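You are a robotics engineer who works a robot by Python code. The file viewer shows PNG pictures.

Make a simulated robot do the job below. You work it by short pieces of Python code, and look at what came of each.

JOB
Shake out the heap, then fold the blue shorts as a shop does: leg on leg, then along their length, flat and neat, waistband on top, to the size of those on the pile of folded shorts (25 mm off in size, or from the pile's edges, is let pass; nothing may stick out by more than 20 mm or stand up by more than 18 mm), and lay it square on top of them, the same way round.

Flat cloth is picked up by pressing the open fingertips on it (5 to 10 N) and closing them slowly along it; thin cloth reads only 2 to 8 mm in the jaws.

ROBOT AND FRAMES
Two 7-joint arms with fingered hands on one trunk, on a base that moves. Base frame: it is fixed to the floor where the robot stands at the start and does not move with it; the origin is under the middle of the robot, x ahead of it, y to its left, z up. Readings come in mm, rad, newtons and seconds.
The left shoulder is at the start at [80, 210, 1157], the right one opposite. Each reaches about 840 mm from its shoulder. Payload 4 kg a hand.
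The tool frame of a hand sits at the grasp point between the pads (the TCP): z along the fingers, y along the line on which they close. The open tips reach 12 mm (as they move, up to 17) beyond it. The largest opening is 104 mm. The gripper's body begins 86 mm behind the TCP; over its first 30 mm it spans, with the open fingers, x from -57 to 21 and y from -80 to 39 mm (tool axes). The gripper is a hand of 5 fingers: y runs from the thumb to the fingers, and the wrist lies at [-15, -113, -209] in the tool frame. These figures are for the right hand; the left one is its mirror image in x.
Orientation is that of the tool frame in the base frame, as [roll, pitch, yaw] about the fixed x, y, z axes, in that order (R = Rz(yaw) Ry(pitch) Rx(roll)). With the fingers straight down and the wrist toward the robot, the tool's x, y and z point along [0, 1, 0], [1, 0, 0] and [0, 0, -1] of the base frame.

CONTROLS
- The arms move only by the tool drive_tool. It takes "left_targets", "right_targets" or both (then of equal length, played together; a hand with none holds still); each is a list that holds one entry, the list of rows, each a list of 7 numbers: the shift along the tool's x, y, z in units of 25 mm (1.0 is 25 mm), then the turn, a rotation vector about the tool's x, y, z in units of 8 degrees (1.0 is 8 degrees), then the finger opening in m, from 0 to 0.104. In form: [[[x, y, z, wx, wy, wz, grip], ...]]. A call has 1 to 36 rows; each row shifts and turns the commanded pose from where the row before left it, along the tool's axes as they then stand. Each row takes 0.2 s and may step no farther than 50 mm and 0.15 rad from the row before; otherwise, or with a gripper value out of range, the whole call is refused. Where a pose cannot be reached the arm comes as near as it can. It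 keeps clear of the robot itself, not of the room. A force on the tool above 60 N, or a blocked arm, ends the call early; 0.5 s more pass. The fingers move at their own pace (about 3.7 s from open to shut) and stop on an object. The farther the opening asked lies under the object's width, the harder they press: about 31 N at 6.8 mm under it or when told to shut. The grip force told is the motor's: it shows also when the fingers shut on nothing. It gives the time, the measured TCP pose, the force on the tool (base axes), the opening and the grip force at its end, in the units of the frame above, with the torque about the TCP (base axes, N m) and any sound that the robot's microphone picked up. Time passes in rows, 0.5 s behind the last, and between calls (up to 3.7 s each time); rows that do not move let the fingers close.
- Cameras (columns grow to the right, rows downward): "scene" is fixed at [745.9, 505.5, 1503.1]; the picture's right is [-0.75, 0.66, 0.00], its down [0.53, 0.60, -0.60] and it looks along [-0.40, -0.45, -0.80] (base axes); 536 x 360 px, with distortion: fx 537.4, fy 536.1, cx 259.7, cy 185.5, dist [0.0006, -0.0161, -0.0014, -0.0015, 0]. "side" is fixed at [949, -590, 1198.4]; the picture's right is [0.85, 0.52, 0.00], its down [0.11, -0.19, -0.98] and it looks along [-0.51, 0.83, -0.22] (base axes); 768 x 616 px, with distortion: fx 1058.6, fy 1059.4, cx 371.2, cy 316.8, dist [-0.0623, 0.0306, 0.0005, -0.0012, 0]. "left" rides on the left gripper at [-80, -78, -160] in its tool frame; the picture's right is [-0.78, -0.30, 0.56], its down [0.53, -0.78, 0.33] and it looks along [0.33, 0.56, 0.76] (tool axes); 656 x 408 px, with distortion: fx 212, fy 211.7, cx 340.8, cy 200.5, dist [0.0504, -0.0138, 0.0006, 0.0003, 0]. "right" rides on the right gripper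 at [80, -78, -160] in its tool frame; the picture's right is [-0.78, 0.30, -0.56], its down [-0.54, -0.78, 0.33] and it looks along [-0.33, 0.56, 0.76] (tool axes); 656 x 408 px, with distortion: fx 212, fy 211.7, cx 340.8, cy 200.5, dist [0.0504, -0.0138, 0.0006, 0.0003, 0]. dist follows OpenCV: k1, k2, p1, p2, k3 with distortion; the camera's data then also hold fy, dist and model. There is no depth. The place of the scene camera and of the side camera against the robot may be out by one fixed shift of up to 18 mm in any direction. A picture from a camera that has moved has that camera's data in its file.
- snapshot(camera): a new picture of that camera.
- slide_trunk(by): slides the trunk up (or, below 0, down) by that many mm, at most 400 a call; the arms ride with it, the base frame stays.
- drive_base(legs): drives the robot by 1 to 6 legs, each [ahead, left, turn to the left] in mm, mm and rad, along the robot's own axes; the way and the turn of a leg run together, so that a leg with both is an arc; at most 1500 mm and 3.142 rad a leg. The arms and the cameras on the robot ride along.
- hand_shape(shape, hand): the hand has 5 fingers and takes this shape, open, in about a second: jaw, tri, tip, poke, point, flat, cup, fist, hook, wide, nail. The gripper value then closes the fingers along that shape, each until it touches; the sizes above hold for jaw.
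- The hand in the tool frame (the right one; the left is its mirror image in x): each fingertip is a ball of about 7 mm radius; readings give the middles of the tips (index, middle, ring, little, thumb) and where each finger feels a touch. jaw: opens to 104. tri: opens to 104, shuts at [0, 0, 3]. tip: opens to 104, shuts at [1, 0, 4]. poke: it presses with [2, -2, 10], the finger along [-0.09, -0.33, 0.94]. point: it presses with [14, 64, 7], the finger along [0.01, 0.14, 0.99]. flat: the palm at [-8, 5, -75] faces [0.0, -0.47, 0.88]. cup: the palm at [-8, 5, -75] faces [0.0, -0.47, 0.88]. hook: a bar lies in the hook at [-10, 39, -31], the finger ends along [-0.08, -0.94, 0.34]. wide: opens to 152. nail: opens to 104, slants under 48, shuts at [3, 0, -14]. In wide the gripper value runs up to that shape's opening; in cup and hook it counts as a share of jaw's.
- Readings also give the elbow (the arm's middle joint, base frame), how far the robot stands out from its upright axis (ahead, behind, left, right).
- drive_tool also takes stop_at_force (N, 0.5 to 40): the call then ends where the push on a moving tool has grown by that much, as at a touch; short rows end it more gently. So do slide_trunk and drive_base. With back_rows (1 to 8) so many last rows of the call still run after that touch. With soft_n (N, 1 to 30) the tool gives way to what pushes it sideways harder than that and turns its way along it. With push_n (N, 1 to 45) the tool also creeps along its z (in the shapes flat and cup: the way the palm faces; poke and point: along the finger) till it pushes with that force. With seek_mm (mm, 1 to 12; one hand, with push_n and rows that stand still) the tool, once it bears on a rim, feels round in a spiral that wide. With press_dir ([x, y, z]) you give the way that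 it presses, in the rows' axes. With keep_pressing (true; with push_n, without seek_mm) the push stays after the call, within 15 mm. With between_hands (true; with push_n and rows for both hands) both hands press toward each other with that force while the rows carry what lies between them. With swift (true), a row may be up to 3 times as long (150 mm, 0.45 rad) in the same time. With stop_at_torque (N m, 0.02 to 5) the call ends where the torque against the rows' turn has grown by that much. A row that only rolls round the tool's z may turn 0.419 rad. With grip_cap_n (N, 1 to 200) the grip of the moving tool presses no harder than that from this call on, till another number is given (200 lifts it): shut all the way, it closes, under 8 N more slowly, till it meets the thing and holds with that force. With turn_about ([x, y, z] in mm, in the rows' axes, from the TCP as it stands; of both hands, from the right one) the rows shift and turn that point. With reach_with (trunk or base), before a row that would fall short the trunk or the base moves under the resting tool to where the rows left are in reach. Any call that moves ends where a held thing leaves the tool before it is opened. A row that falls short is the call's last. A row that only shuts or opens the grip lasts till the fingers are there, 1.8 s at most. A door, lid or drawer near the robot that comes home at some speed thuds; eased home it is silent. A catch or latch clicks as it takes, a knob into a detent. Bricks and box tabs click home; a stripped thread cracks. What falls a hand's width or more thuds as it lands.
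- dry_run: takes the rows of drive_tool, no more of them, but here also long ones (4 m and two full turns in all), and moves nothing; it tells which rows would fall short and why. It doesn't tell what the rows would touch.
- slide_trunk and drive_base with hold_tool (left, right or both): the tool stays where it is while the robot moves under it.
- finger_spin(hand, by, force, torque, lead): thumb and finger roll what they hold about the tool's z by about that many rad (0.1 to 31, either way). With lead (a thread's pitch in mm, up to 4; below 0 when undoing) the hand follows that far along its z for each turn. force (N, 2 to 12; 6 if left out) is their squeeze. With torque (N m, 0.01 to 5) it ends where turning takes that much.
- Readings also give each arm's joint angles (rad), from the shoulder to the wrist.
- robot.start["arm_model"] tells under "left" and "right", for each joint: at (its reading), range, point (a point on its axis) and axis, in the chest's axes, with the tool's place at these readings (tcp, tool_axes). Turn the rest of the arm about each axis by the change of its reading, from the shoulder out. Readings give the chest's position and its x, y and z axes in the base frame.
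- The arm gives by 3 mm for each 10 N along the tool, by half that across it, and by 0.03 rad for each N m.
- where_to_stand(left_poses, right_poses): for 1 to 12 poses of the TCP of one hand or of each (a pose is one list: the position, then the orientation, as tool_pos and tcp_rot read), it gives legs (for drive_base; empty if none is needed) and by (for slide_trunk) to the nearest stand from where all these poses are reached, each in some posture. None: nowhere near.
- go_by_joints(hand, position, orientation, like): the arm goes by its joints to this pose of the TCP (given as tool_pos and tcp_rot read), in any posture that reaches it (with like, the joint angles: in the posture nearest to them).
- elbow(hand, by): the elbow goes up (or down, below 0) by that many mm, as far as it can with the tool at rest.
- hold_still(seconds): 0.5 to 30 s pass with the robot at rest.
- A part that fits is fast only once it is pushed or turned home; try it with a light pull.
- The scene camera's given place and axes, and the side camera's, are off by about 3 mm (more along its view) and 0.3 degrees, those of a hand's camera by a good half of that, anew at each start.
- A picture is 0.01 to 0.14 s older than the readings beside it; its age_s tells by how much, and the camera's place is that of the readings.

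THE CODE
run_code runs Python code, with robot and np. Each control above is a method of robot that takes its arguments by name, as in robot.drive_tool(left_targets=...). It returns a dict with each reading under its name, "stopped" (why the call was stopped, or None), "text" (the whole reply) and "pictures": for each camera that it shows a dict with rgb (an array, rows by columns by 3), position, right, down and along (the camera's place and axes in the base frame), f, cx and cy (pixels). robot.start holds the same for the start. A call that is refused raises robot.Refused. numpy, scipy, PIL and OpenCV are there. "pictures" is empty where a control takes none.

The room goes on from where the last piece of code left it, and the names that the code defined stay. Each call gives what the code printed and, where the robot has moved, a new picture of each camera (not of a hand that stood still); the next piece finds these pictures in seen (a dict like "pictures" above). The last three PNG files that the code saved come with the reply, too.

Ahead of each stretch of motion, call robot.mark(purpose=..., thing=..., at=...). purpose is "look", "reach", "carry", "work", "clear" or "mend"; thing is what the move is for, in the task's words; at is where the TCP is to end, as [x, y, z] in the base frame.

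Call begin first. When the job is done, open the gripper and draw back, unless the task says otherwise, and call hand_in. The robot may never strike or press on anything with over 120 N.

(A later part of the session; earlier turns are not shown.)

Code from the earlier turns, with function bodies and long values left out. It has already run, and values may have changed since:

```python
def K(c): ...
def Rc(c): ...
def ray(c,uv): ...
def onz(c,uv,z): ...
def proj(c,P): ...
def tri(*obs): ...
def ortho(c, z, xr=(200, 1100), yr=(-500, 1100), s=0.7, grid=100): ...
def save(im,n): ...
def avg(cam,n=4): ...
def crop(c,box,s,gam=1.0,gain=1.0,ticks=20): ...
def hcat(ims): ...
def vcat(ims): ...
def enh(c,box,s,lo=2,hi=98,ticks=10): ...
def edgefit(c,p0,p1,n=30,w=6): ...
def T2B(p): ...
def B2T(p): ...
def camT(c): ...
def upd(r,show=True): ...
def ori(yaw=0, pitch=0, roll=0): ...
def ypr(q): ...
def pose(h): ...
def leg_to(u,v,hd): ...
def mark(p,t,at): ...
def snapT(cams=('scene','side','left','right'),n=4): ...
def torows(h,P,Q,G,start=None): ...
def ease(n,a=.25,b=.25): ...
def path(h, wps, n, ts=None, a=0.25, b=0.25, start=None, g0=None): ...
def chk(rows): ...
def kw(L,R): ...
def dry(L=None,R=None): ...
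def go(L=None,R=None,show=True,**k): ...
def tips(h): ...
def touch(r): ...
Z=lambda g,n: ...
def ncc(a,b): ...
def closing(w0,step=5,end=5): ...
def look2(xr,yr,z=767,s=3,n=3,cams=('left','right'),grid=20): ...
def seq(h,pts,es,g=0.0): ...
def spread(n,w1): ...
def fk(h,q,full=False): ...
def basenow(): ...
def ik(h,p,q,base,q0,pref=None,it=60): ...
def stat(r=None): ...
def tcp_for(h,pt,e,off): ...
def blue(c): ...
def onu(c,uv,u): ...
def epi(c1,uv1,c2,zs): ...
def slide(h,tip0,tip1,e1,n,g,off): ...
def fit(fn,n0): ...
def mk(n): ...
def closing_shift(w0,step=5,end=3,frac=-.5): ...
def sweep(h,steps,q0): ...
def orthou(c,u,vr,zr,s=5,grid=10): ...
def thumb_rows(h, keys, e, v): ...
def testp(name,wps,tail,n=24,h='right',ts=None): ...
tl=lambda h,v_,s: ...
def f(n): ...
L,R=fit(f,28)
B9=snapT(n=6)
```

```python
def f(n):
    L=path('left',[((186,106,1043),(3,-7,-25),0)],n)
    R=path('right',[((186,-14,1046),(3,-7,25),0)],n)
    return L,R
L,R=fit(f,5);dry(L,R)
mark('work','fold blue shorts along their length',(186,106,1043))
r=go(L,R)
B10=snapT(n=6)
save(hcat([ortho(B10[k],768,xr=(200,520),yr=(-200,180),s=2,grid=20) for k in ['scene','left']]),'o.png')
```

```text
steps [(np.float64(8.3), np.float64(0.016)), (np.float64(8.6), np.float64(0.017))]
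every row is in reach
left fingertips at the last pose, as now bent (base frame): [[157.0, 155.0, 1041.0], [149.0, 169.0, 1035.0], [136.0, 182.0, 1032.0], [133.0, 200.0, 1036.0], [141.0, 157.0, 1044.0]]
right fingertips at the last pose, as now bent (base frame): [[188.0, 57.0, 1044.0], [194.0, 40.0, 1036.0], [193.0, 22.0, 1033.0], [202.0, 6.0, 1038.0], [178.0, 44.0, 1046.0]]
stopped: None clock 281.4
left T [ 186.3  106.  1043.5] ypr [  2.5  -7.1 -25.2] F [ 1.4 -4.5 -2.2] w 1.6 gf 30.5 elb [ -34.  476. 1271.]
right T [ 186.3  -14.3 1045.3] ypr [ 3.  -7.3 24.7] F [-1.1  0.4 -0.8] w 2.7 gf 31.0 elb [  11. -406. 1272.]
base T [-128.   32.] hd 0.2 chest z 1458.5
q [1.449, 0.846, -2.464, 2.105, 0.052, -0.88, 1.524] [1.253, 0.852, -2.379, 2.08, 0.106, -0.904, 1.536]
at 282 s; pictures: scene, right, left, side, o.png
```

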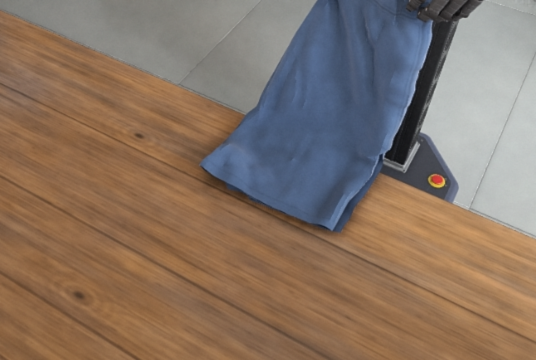

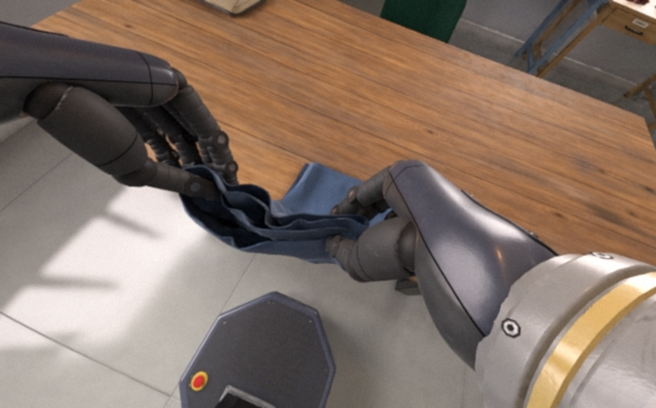

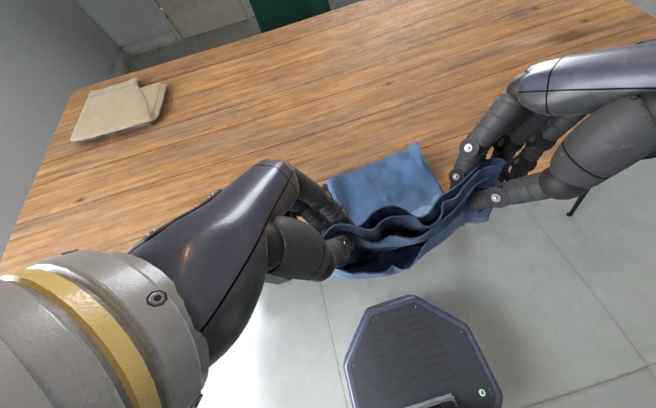

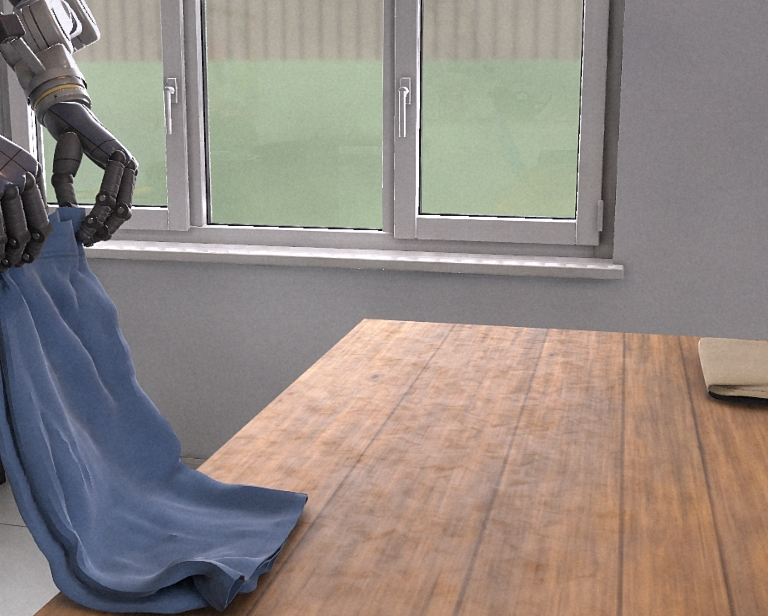

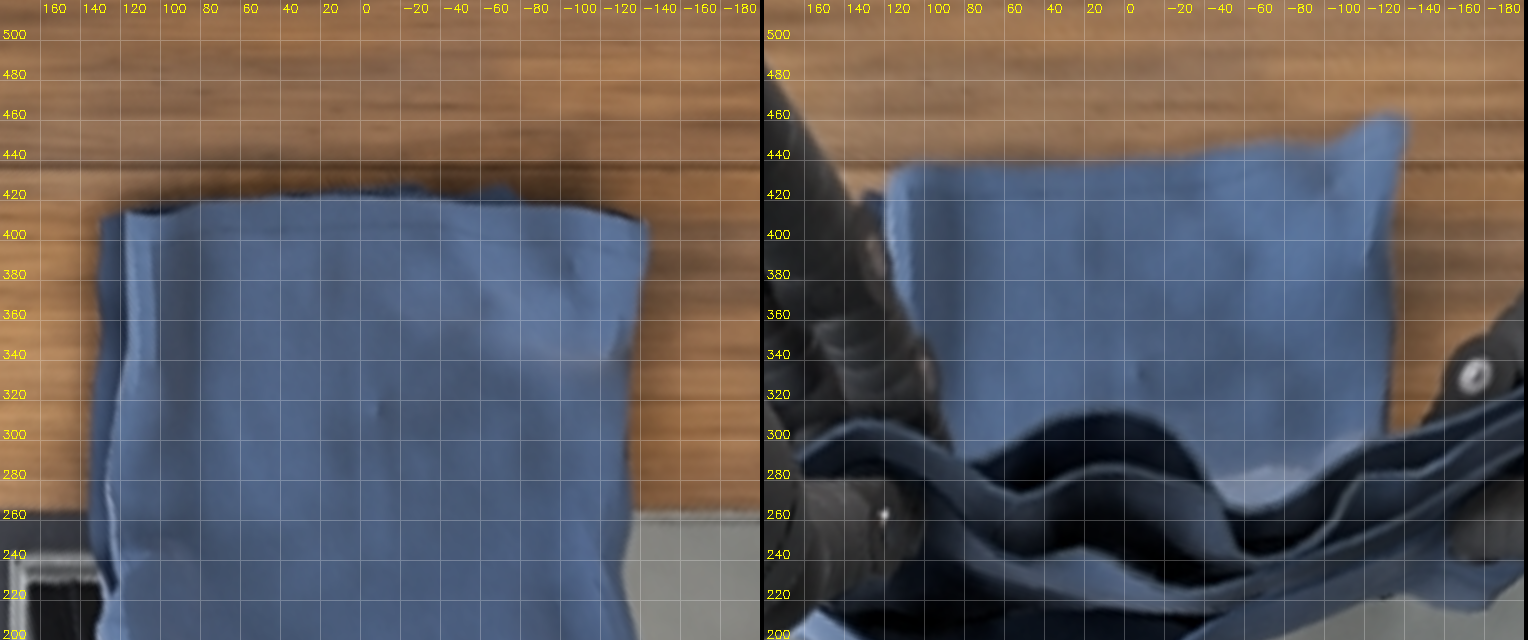

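```python
def f(n):
    L=path('left',[((236,120,1012),(3,-13,-25),0)],n)
    R=path('right',[((246,0,1018),(3,-13,25),0)],n)
    return L,R
L,R=fit(f,5)
mark('work','fold blue shorts along their length',(306,120,1012))
r=go(L,R,show=False)
r=upd(robot.drive_base(legs=[leg_to(-58,36,0)]),show=False)
r=upd(robot.slide_trunk(by=-215,hold_tool='both'))
B11=snapT(n=4)
def f(n):
    L=path('left',[((372,125,925),(3,-22,-25),0),((430,127,845),(3,-32,-25),0),((462,128,794),(3,-38,-25),0)],n)
    R=path('right',[((387,5,928),(3,-22,25),0),((447,7,846),(3,-32,25),0),((480,8,794),(3,-38,25),0)],n)
    return L,R
L,R=fit(f,14);dry(L,R)
```

```text
stopped: None clock 288.5
left T [ 308.6  123.5 1012.9] ypr [  3.3 -12.8 -24.8] F [ 0.8 -2.  -2.1] w 1.2 gf 30.8 elb [ 147.  499. 1143.]
right T [ 318.7    3.  1019.2] ypr [  3.1 -12.9  25.5] F [0.  1.  0.4] w 2.7 gf 31.3 elb [ 204. -389. 1138.]
base T [-57.  40.] hd -0.2 chest z 1244.8
q [1.047, 1.223, -1.557, 2.293, 0.988, -1.332, 1.461] [0.794, 1.211, -1.485, 2.183, 0.991, -1.36, 1.468]
steps [(np.float64(25.5), np.float64(0.046)), (np.float64(26.4), np.float64(0.047))]
every row is in reach
left fingertips at the last pose, as now bent (base frame): [[410.0, 260.0, 786.0], [397.0, 274.0, 782.0], [386.0, 286.0, 783.0], [384.0, 305.0, 785.0], [398.0, 263.0, 794.0]]
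right fingertips at the last pose, as now bent (base frame): [[459.0, 168.0, 787.0], [460.0, 150.0, 781.0], [459.0, 132.0, 781.0], [470.0, 117.0, 785.0], [451.0, 156.0, 795.0]]
at 289 s; pictures: scene, right, left, side
```

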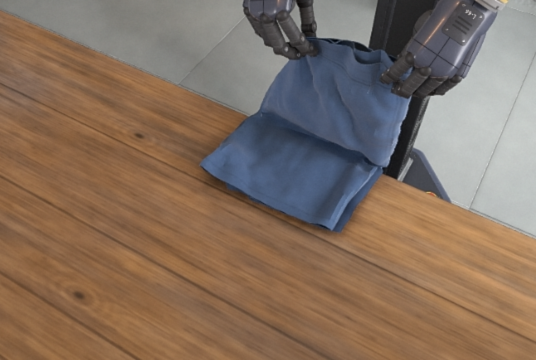

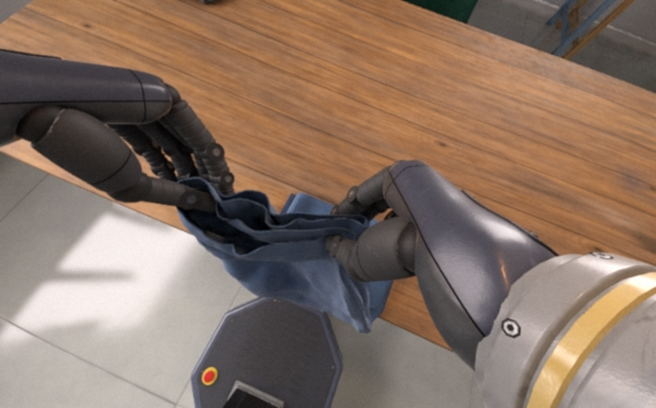

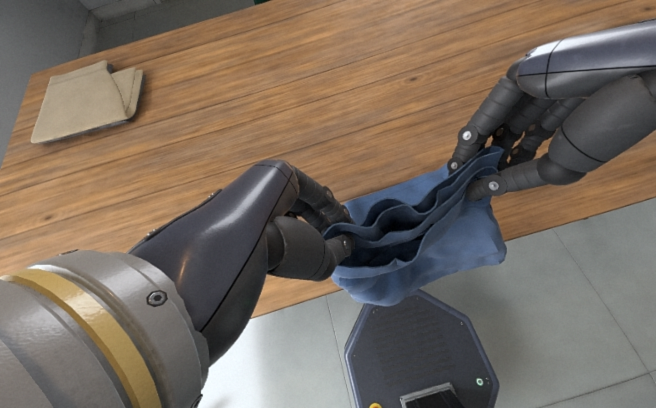

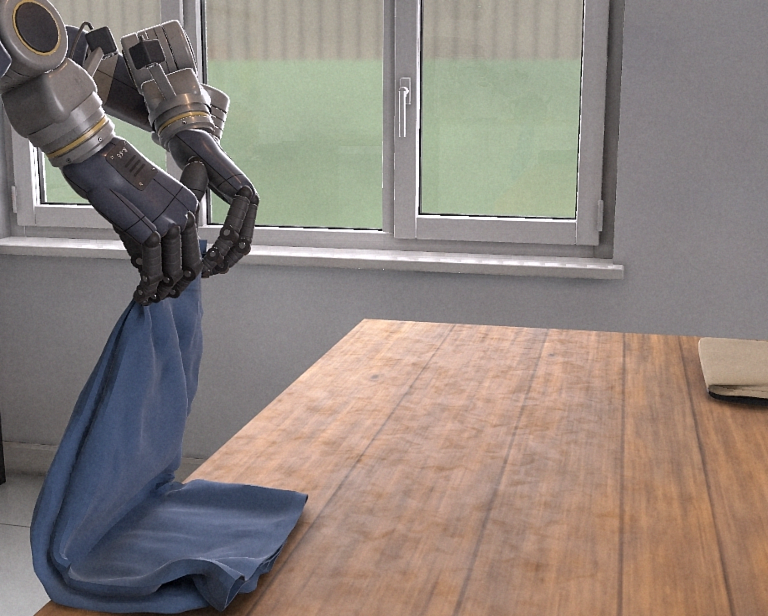

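```python
mark('work','fold blue shorts along their length',(462,128,794))
r=go(L,R)
B12=snapT(n=6)
save(hcat([ortho(B12[k],790,xr=(200,560),yr=(-180,220),s=1.6,grid=20) for k in ['scene','right','left']]),'o.png')
save(crop(B12['side'],(20,400,460,616),3.2,gam=.65,gain=1.3),'d.png')
```

```text
stopped: None clock 292.3
left T [462.6 127.4 793.7] ypr [  3.1 -37.7 -25. ] F [ 0.7 -2.3  0.3] w 1.2 gf 30.9 elb [ 232.  390. 1084.]
right T [480.    8.1 793.5] ypr [  2.7 -37.9  24.8] F [-1.1  0.6  3. ] w 2.7 gf 31.0 elb [ 265. -257. 1087.]
base T [-57.  40.] hd -0.2 chest z 1243.3
q [0.527, 1.012, -1.545, 0.983, 1.381, -1.086, 0.726] [0.25, 1.033, -1.429, 0.761, 1.412, -1.103, 0.641]
at 293 s; pictures: scene, right, left, side, o.png, d.png
```

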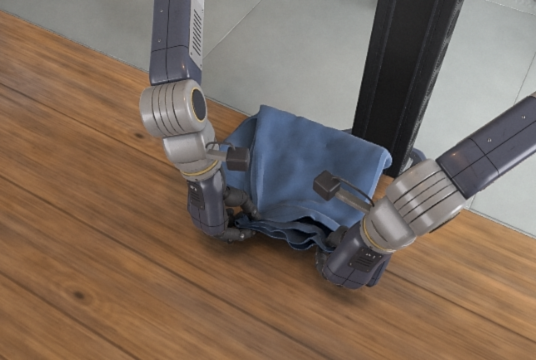

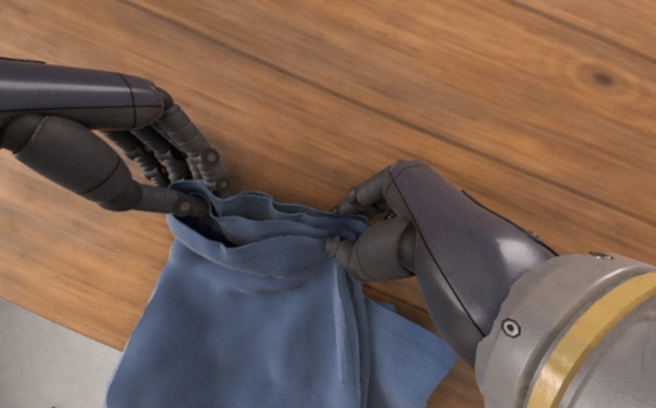

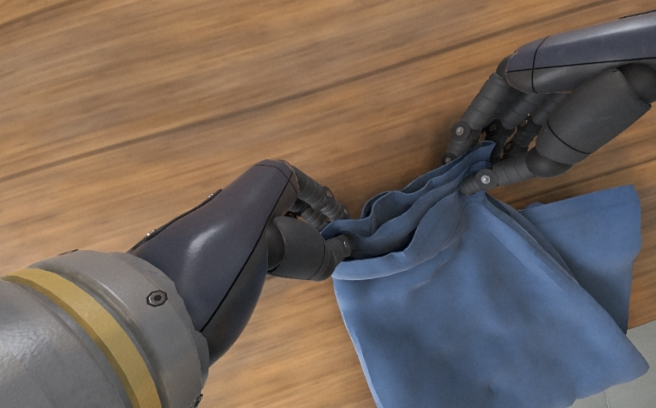

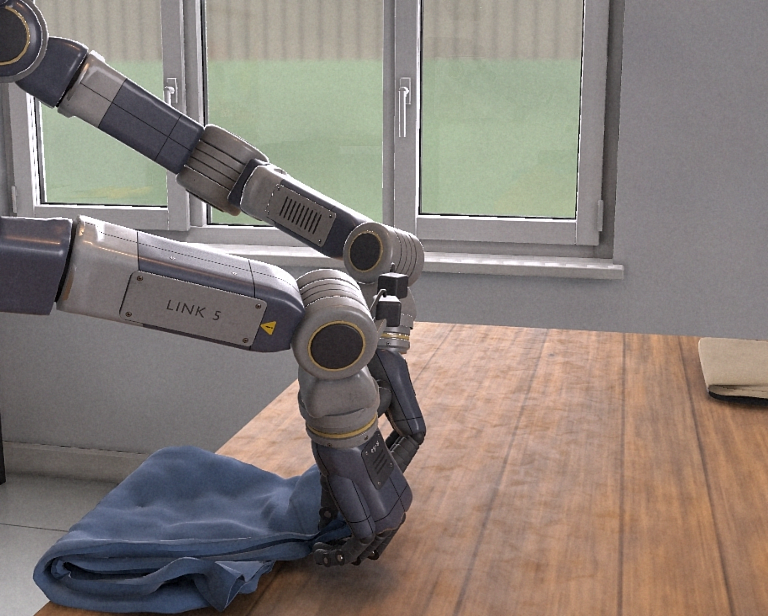

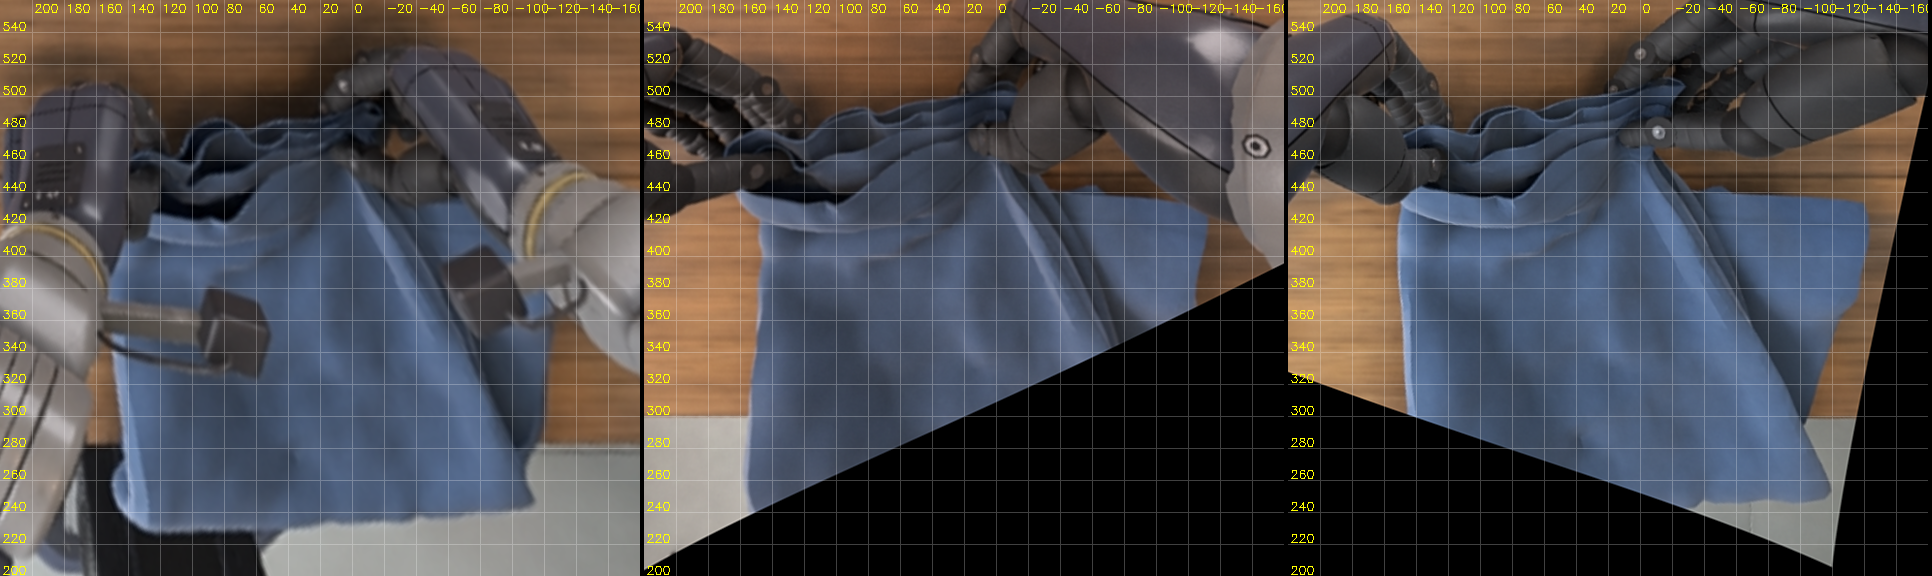

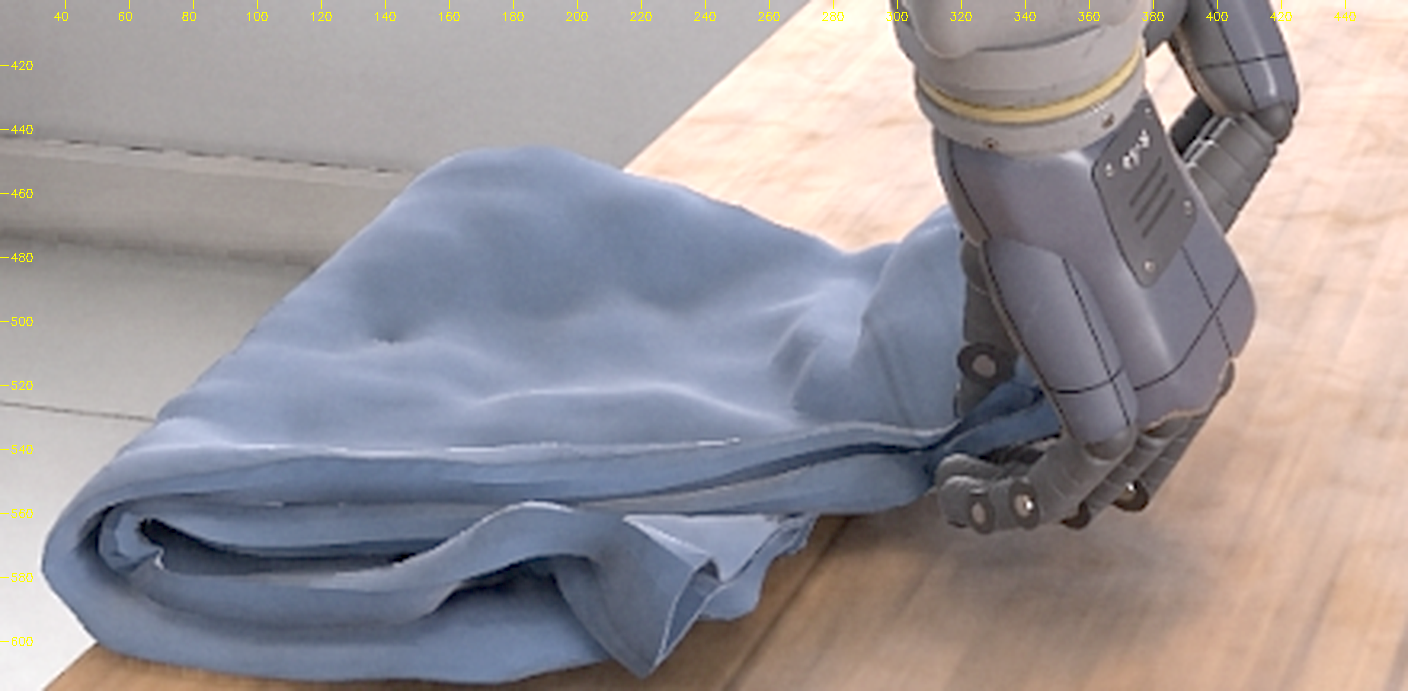

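```python
def f(n):
    ts=[.28,.62,1]
    L=path('left',[((465,127.5,797),(3,-38,-25),22),((503,130,800),(3,-35,-25),26),((530,140,860),(3,-20,-22),40)],n,ts=ts,a=.05)
    R=path('right',[((483,8,797),(3,-38,25),22),((521,10,800),(3,-35,25),26),((545,-10,860),(3,-20,22),40)],n,ts=ts,a=.05)
    return L,R
L,R=fit(f,13);dry(L,R)
mark('clear','waistband of the blue shorts',(530,140,860))
r=go(L,R)
B13=snapT(n=6)
save(hcat([ortho(B13[k],785,xr=(200,560),yr=(-180,220),s=1.6,grid=20) for k in ['scene','right','left']]),'o.png')
save(crop(B13['side'],(20,400,460,616),3.2,gam=.65,gain=1.3),'d.png')
```

```text
steps [(np.float64(17.8), np.float64(0.07)), (np.float64(18.3), np.float64(0.07))]
every row is in reach
left fingertips at the last pose, as now bent (base frame): [[473.0, 293.0, 854.0], [461.0, 309.0, 849.0], [450.0, 321.0, 849.0], [448.0, 339.0, 854.0], [459.0, 297.0, 859.0]]
right fingertips at the last pose, as now bent (base frame): [[527.0, 172.0, 856.0], [532.0, 155.0, 849.0], [531.0, 136.0, 848.0], [541.0, 121.0, 854.0], [518.0, 159.0, 860.0]]
stopped: None clock 295.5
left T [530.  139.4 859.6] ypr [  3.1 -20.3 -22.1] F [ 0.7 -2.6 -1.7] w 39.8 gf 0.1 elb [ 242.  409. 1120.]
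right T [545.3 -10.7 860. ] ypr [  3.  -20.3  22.3] F [-0.6  0.5  0.2] w 39.0 gf 0.0 elb [ 270. -290. 1118.]
base T [-57.  40.] hd -0.2 chest z 1243.5
q [0.567, 1.147, -1.557, 1.119, 1.25, -0.96, 0.799] [0.358, 1.147, -1.466, 0.949, 1.281, -0.972, 0.693]
at 295 s; pictures: scene, right, left, side, o.png, d.png
```

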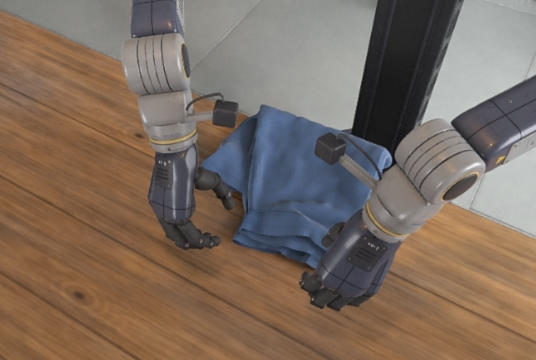

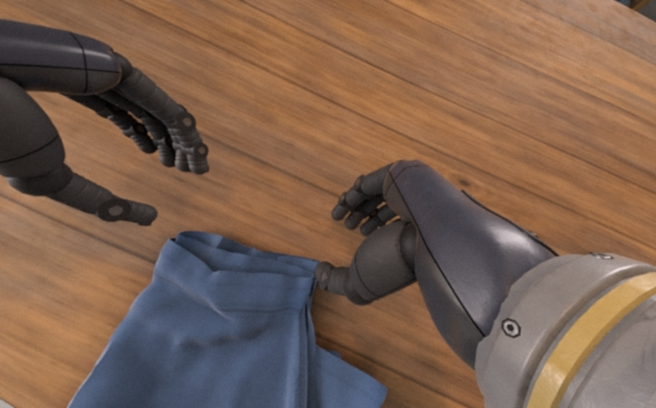

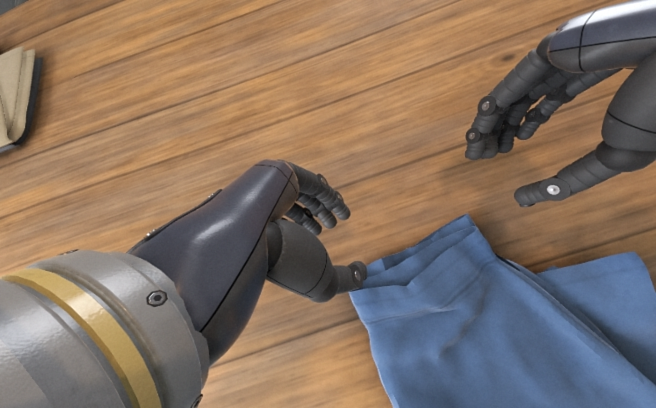

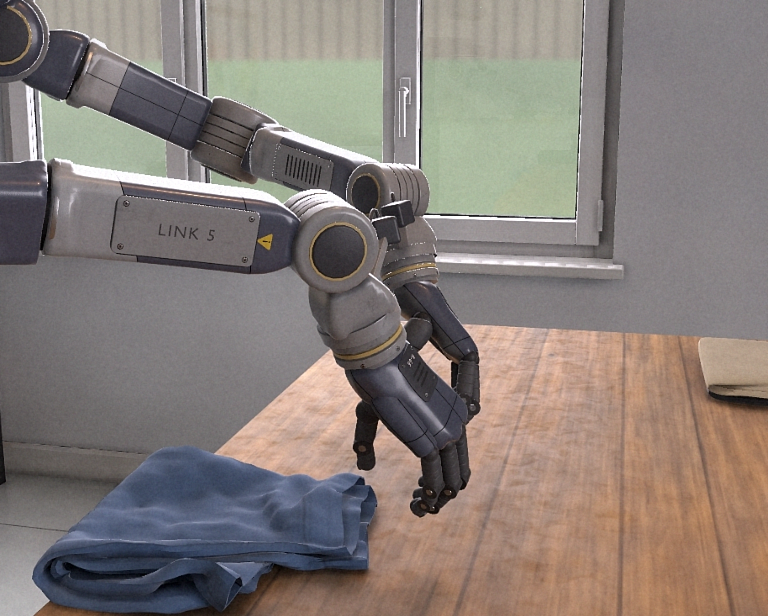

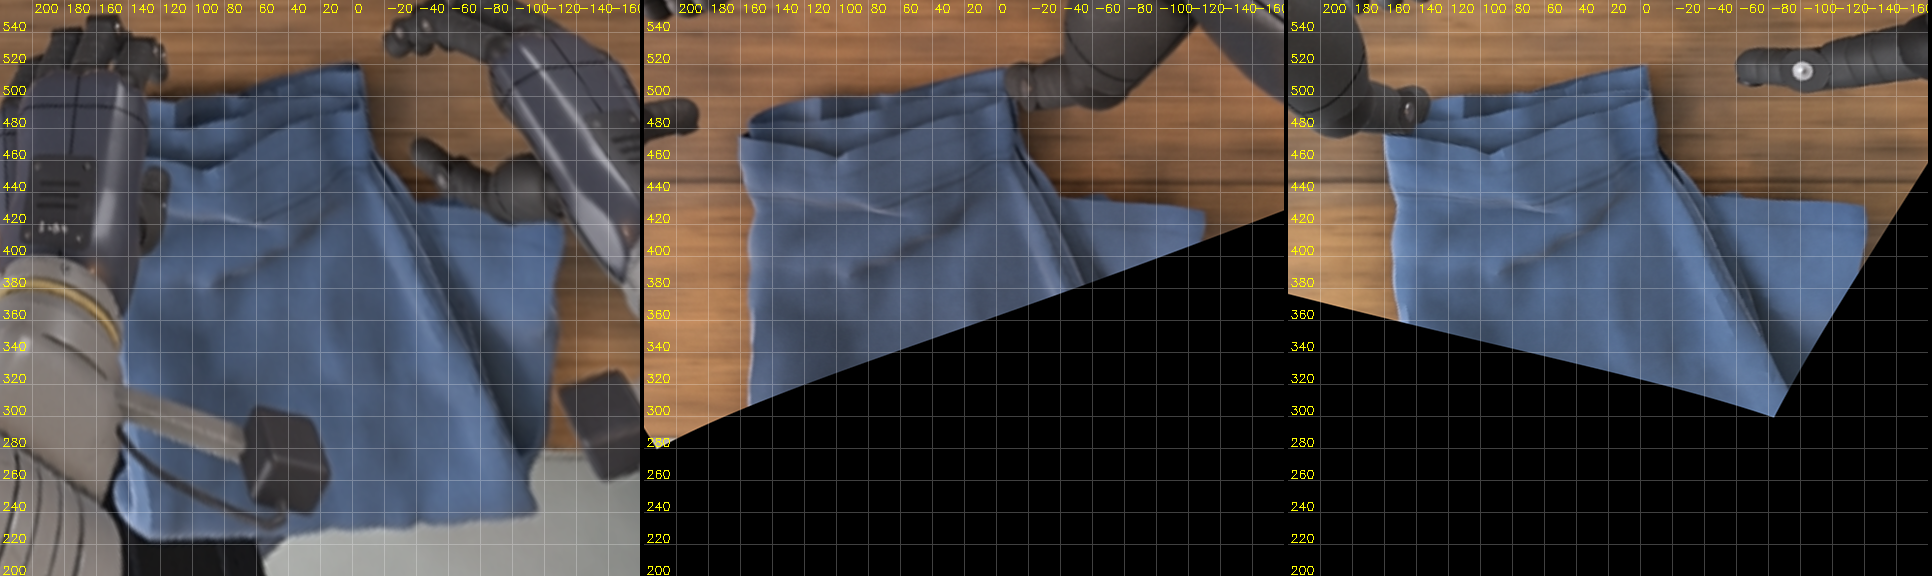

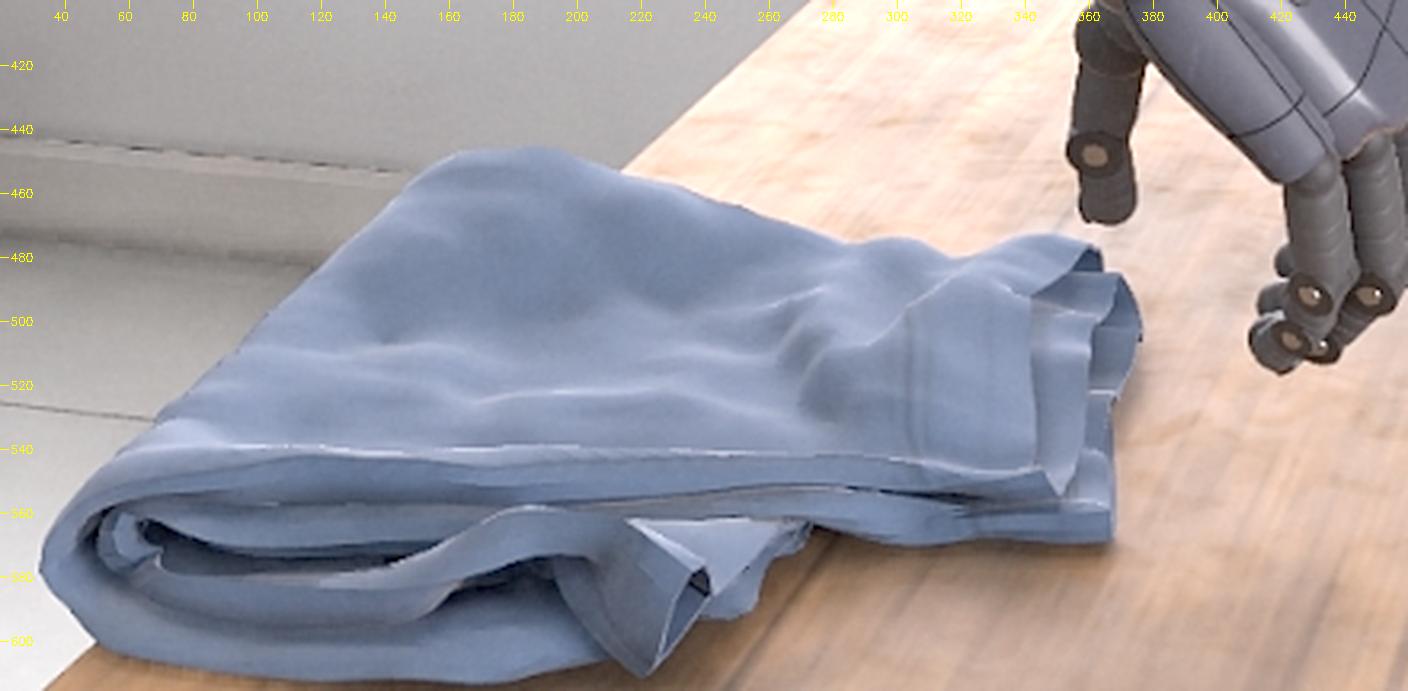

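```python
D=B13['side']
def onv(c,uv,v):
    o,d=ray(c,uv);return o+d*(v-o[1])/d[1]
# side-camera bias from known fingertips
print('tips',tips('left').round(0)[4],tips('right').round(0)[4],proj(D,np.array([tips('left')[4],tips('right')[4]])).round(0))
print('table edge',[onz(D,p_,762).round(0) for p_ in [(280,400),(215,452),(48,602)]])
for px,v_ in [((185,446),135),((240,460),140),((285,476),140),((350,473),140),((120,541),-85),((220,541),-45),((300,543),-5),((60,553),-100),((100,607),-120),((190,557),-115),((140,508),0),((230,520),0)]:
    print(px,onv(D,px,v_).round(0))
print('Tcorner',tri((B13['scene'],(233,240)),(B13['left'],(468,213))),tri((D,(367,568)),(B13['left'],(468,213))))
save(hcat([crop(B13['scene'],(190,90,410,280),4.5,gam=.75,gain=1.3,ticks=20),crop(B13['left'],(340,200,656,408),3,gam=.8,gain=1.2)]),'s.png')
```

```text
tips [504. 138. 867.] [519. -11. 866.] [[392. 419.]
 [373. 473.]]
table edge [array([264., 499., 762.]), array([255., 277., 762.]), array([ 255., -114.,  762.])]
(185, 446) [279. 135. 820.]
(240, 460) [339. 140. 808.]
(285, 476) [388. 140. 795.]
(350, 473) [459. 140. 804.]
(120, 541) [312. -85. 812.]
(220, 541) [388. -45. 803.]
(300, 543) [449.  -5. 790.]
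(60, 553) [ 262. -100.  802.]
(100, 607) [ 308. -120.  767.]
(190, 557) [ 390. -115.  820.]
(140, 508) [290.   0. 806.]
(230, 520) [380.   0. 803.]
Tcorner (array([519.1,  -3.2, 788.3]), [0.3, 0.3]) (array([516.1, -10.5, 775.1]), [2.9, 2.9])
at 295 s; pictures: s.png
```

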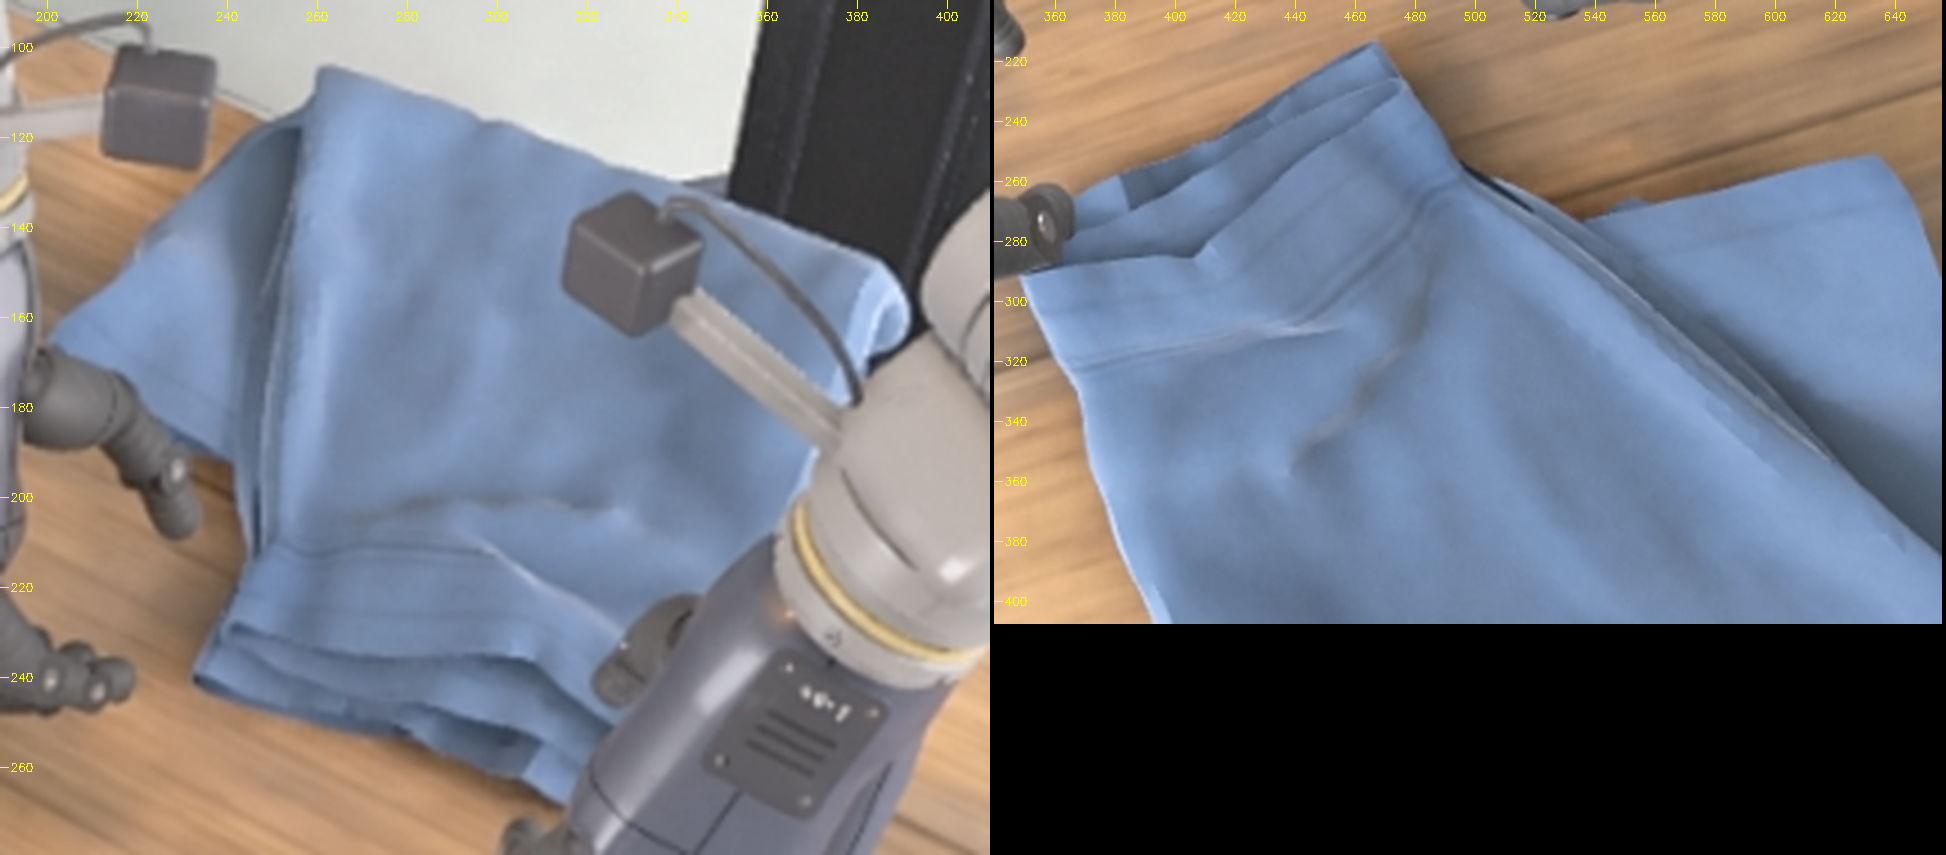

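```python
mark('reach','fold edge of the blue shorts',(190,115,792))
r=upd(robot.drive_base(legs=[leg_to(-300,22,0)]))
def f(n):
    L=path('left',[((215,120,855),(2,25,-16),72),((185,115,790),(2,70,-12),72)],n,ts=[.5,1],a=.15,b=.15)
    R=path('right',[((225,-60,855),(2,25,16),72),((191,-75,790),(2,70,12),72)],n,ts=[.5,1],a=.15,b=.15)
    return L,R
L,R=fit(f,14);dry(L,R)
B14=snapT(n=6)
save(hcat([ortho(B14[k],795,xr=(200,560),yr=(-180,220),s=1.6,grid=20) for k in ['scene','right','left']]),'o.png')
```

```text
stopped: None clock 297.9
left T [285.7 124.1 859.3] ypr [  3.4 -20.4 -22.1] F [ 1.4 -1.2 -0.3] w 39.8 gf 0.1 elb [  -3.  391. 1120.]
right T [301.8 -26.2 860.3] ypr [  3.3 -20.   22.1] F [-0.6  0.5  1.4] w 39.0 gf 0.1 elb [  29. -307. 1119.]
base T [-302.   18.] hd 0.5 chest z 1243.5
q [0.565, 1.147, -1.555, 1.117, 1.251, -0.962, 0.798] [0.361, 1.148, -1.47, 0.955, 1.274, -0.969, 0.698]
steps [(np.float64(15.3), np.float64(0.135)), (np.float64(16.5), np.float64(0.133))]
every row is in reach
left fingertips at the last pose, as now bent (base frame): [[153.0, 164.0, 815.0], [151.0, 181.0, 814.0], [146.0, 197.0, 814.0], [132.0, 210.0, 819.0], [134.0, 163.0, 763.0]]
right fingertips at the last pose, as now bent (base frame): [[213.0, -2.0, 814.0], [222.0, -16.0, 813.0], [228.0, -33.0, 814.0], [226.0, -50.0, 818.0], [198.0, -14.0, 763.0]]
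at 298 s; pictures: scene, right, left, side, o.png
```

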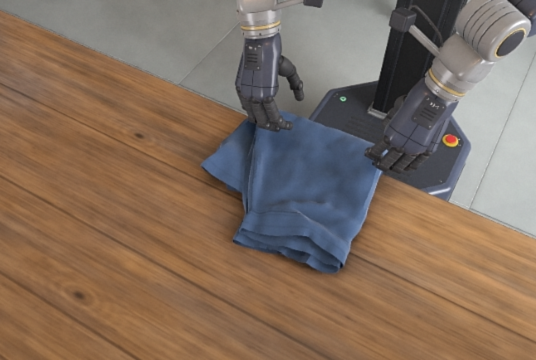

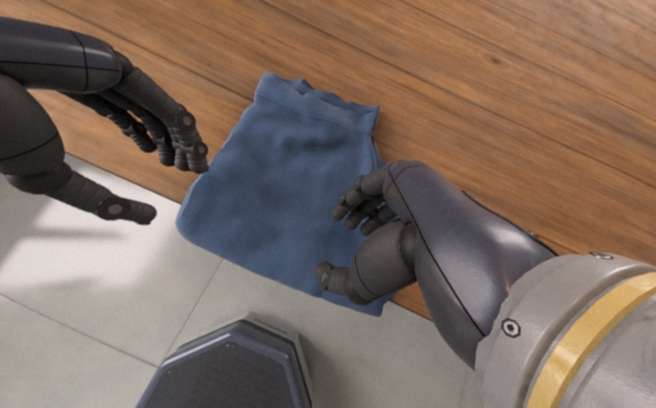

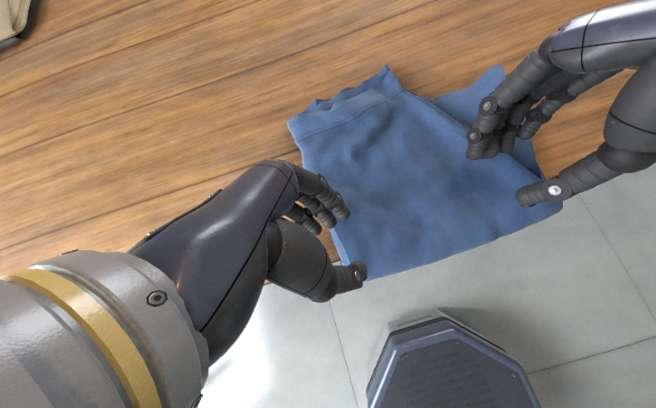

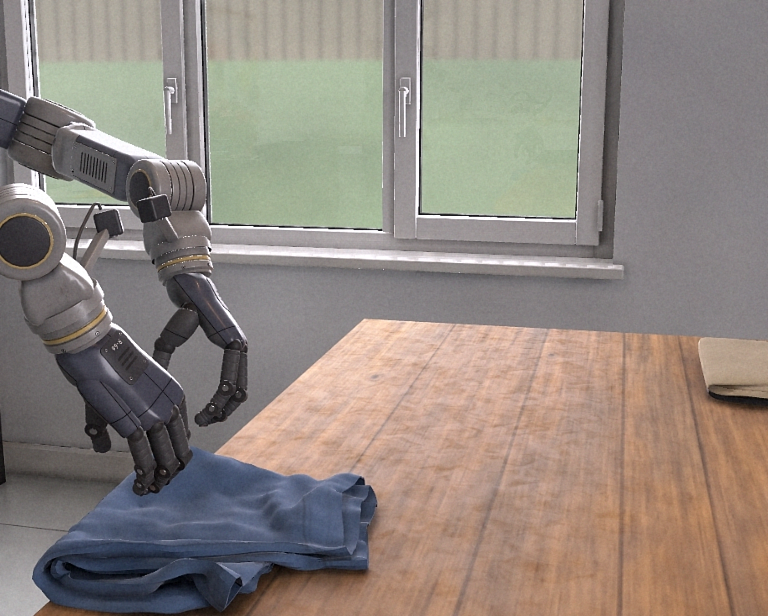

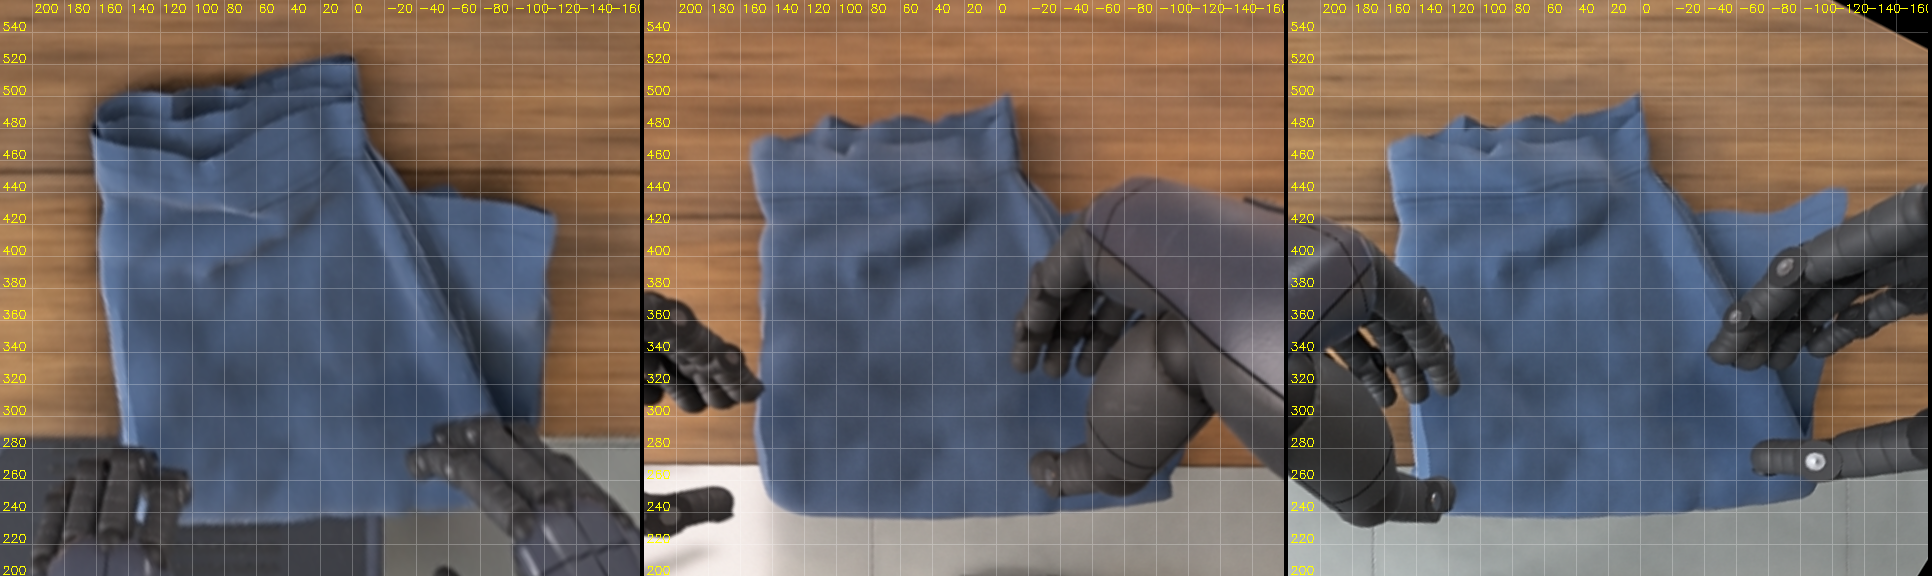

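```python
def tail(h,v_,s,p0):
    return path(h,[((265,v_,785),(2,62,12*s),0),((380,v_,930),(2,60,12*s),0),((490,v_,1070),(2,58,12*s),0),((380,v_,930),(2,52,12*s),0),((290,v_,805),(2,45,12*s),0)],36-len(L),start=(np.array(p0,float),ori(2,70,12*s)),a=.01,b=.01)
dry(L+tail('left',115,-1,(185,115,790)),R+tail('right',-75,1,(191,-75,790)))
```

```text
steps [(np.float64(46.8), np.float64(0.135)), (np.float64(46.2), np.float64(0.133))]
every row is in reach
left fingertips at the last pose, as now bent (base frame): [[262.0, 200.0, 823.0], [258.0, 216.0, 820.0], [254.0, 233.0, 820.0], [242.0, 246.0, 828.0], [223.0, 192.0, 784.0]]
right fingertips at the last pose, as now bent (base frame): [[315.0, 32.0, 822.0], [324.0, 18.0, 820.0], [330.0, 1.0, 821.0], [330.0, -16.0, 828.0], [282.0, 14.0, 784.0]]
at 298 s; pictures: scene, side
```

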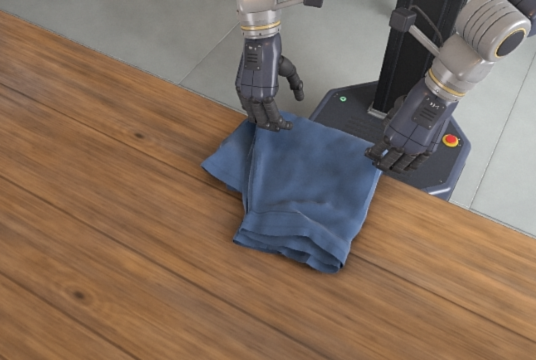

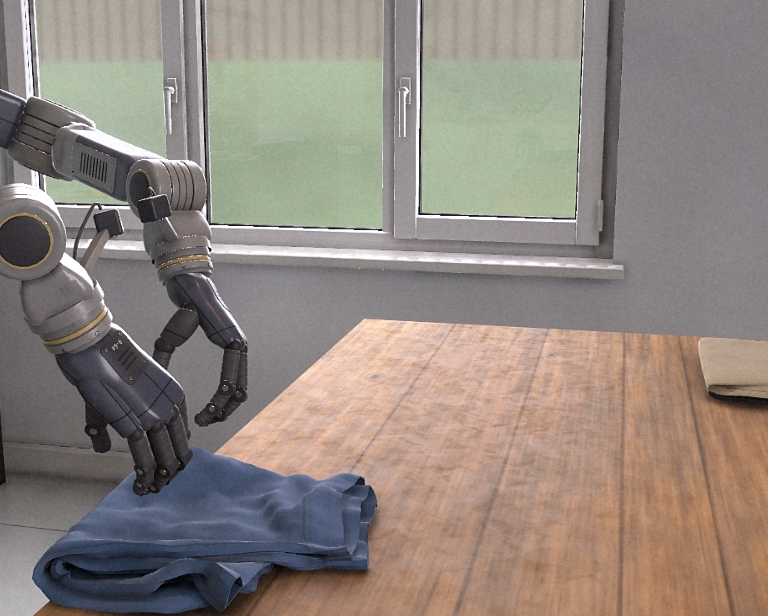

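```python
r=go(L,R)
print(tips('left').round(0),tips('right').round(0))
B15=snapT(n=6)
save(vcat([orthou(B15[k],250,(-150,190),(730,840),4.5) for k in ('left','right')]),'o.png')
```

```text
stopped: None clock 301.4
left T [183.9 114.9 789.9] ypr [  2.3  70.2 -12.3] F [ 2.9 -0.2  0.6] w 72.9 gf 0.0 elb [-202.  319.  958.]
right T [190.1 -75.5 790. ] ypr [ 1.6 70.2 12.6] F [-1.6 -0.7  0.4] w 71.0 gf 0.1 elb [-204. -283.  957.]
base T [-302.   18.] hd 0.5 chest z 1243.7
q [1.171, 0.278, -2.164, 0.878, -2.187, -1.257, 2.791] [1.21, 0.271, -2.114, 0.867, -2.327, -1.201, 2.883]
[[202. 109. 830.]
 [204. 125. 828.]
 [204. 143. 828.]
 [193. 159. 831.]
 [171. 114. 747.]] [[ 207.  -68.  830.]
 [ 211.  -84.  828.]
 [ 213. -102.  829.]
 [ 203. -119.  832.]
 [ 177.  -75.  748.]]
at 301 s; pictures: scene, right, left, side, o.png
```

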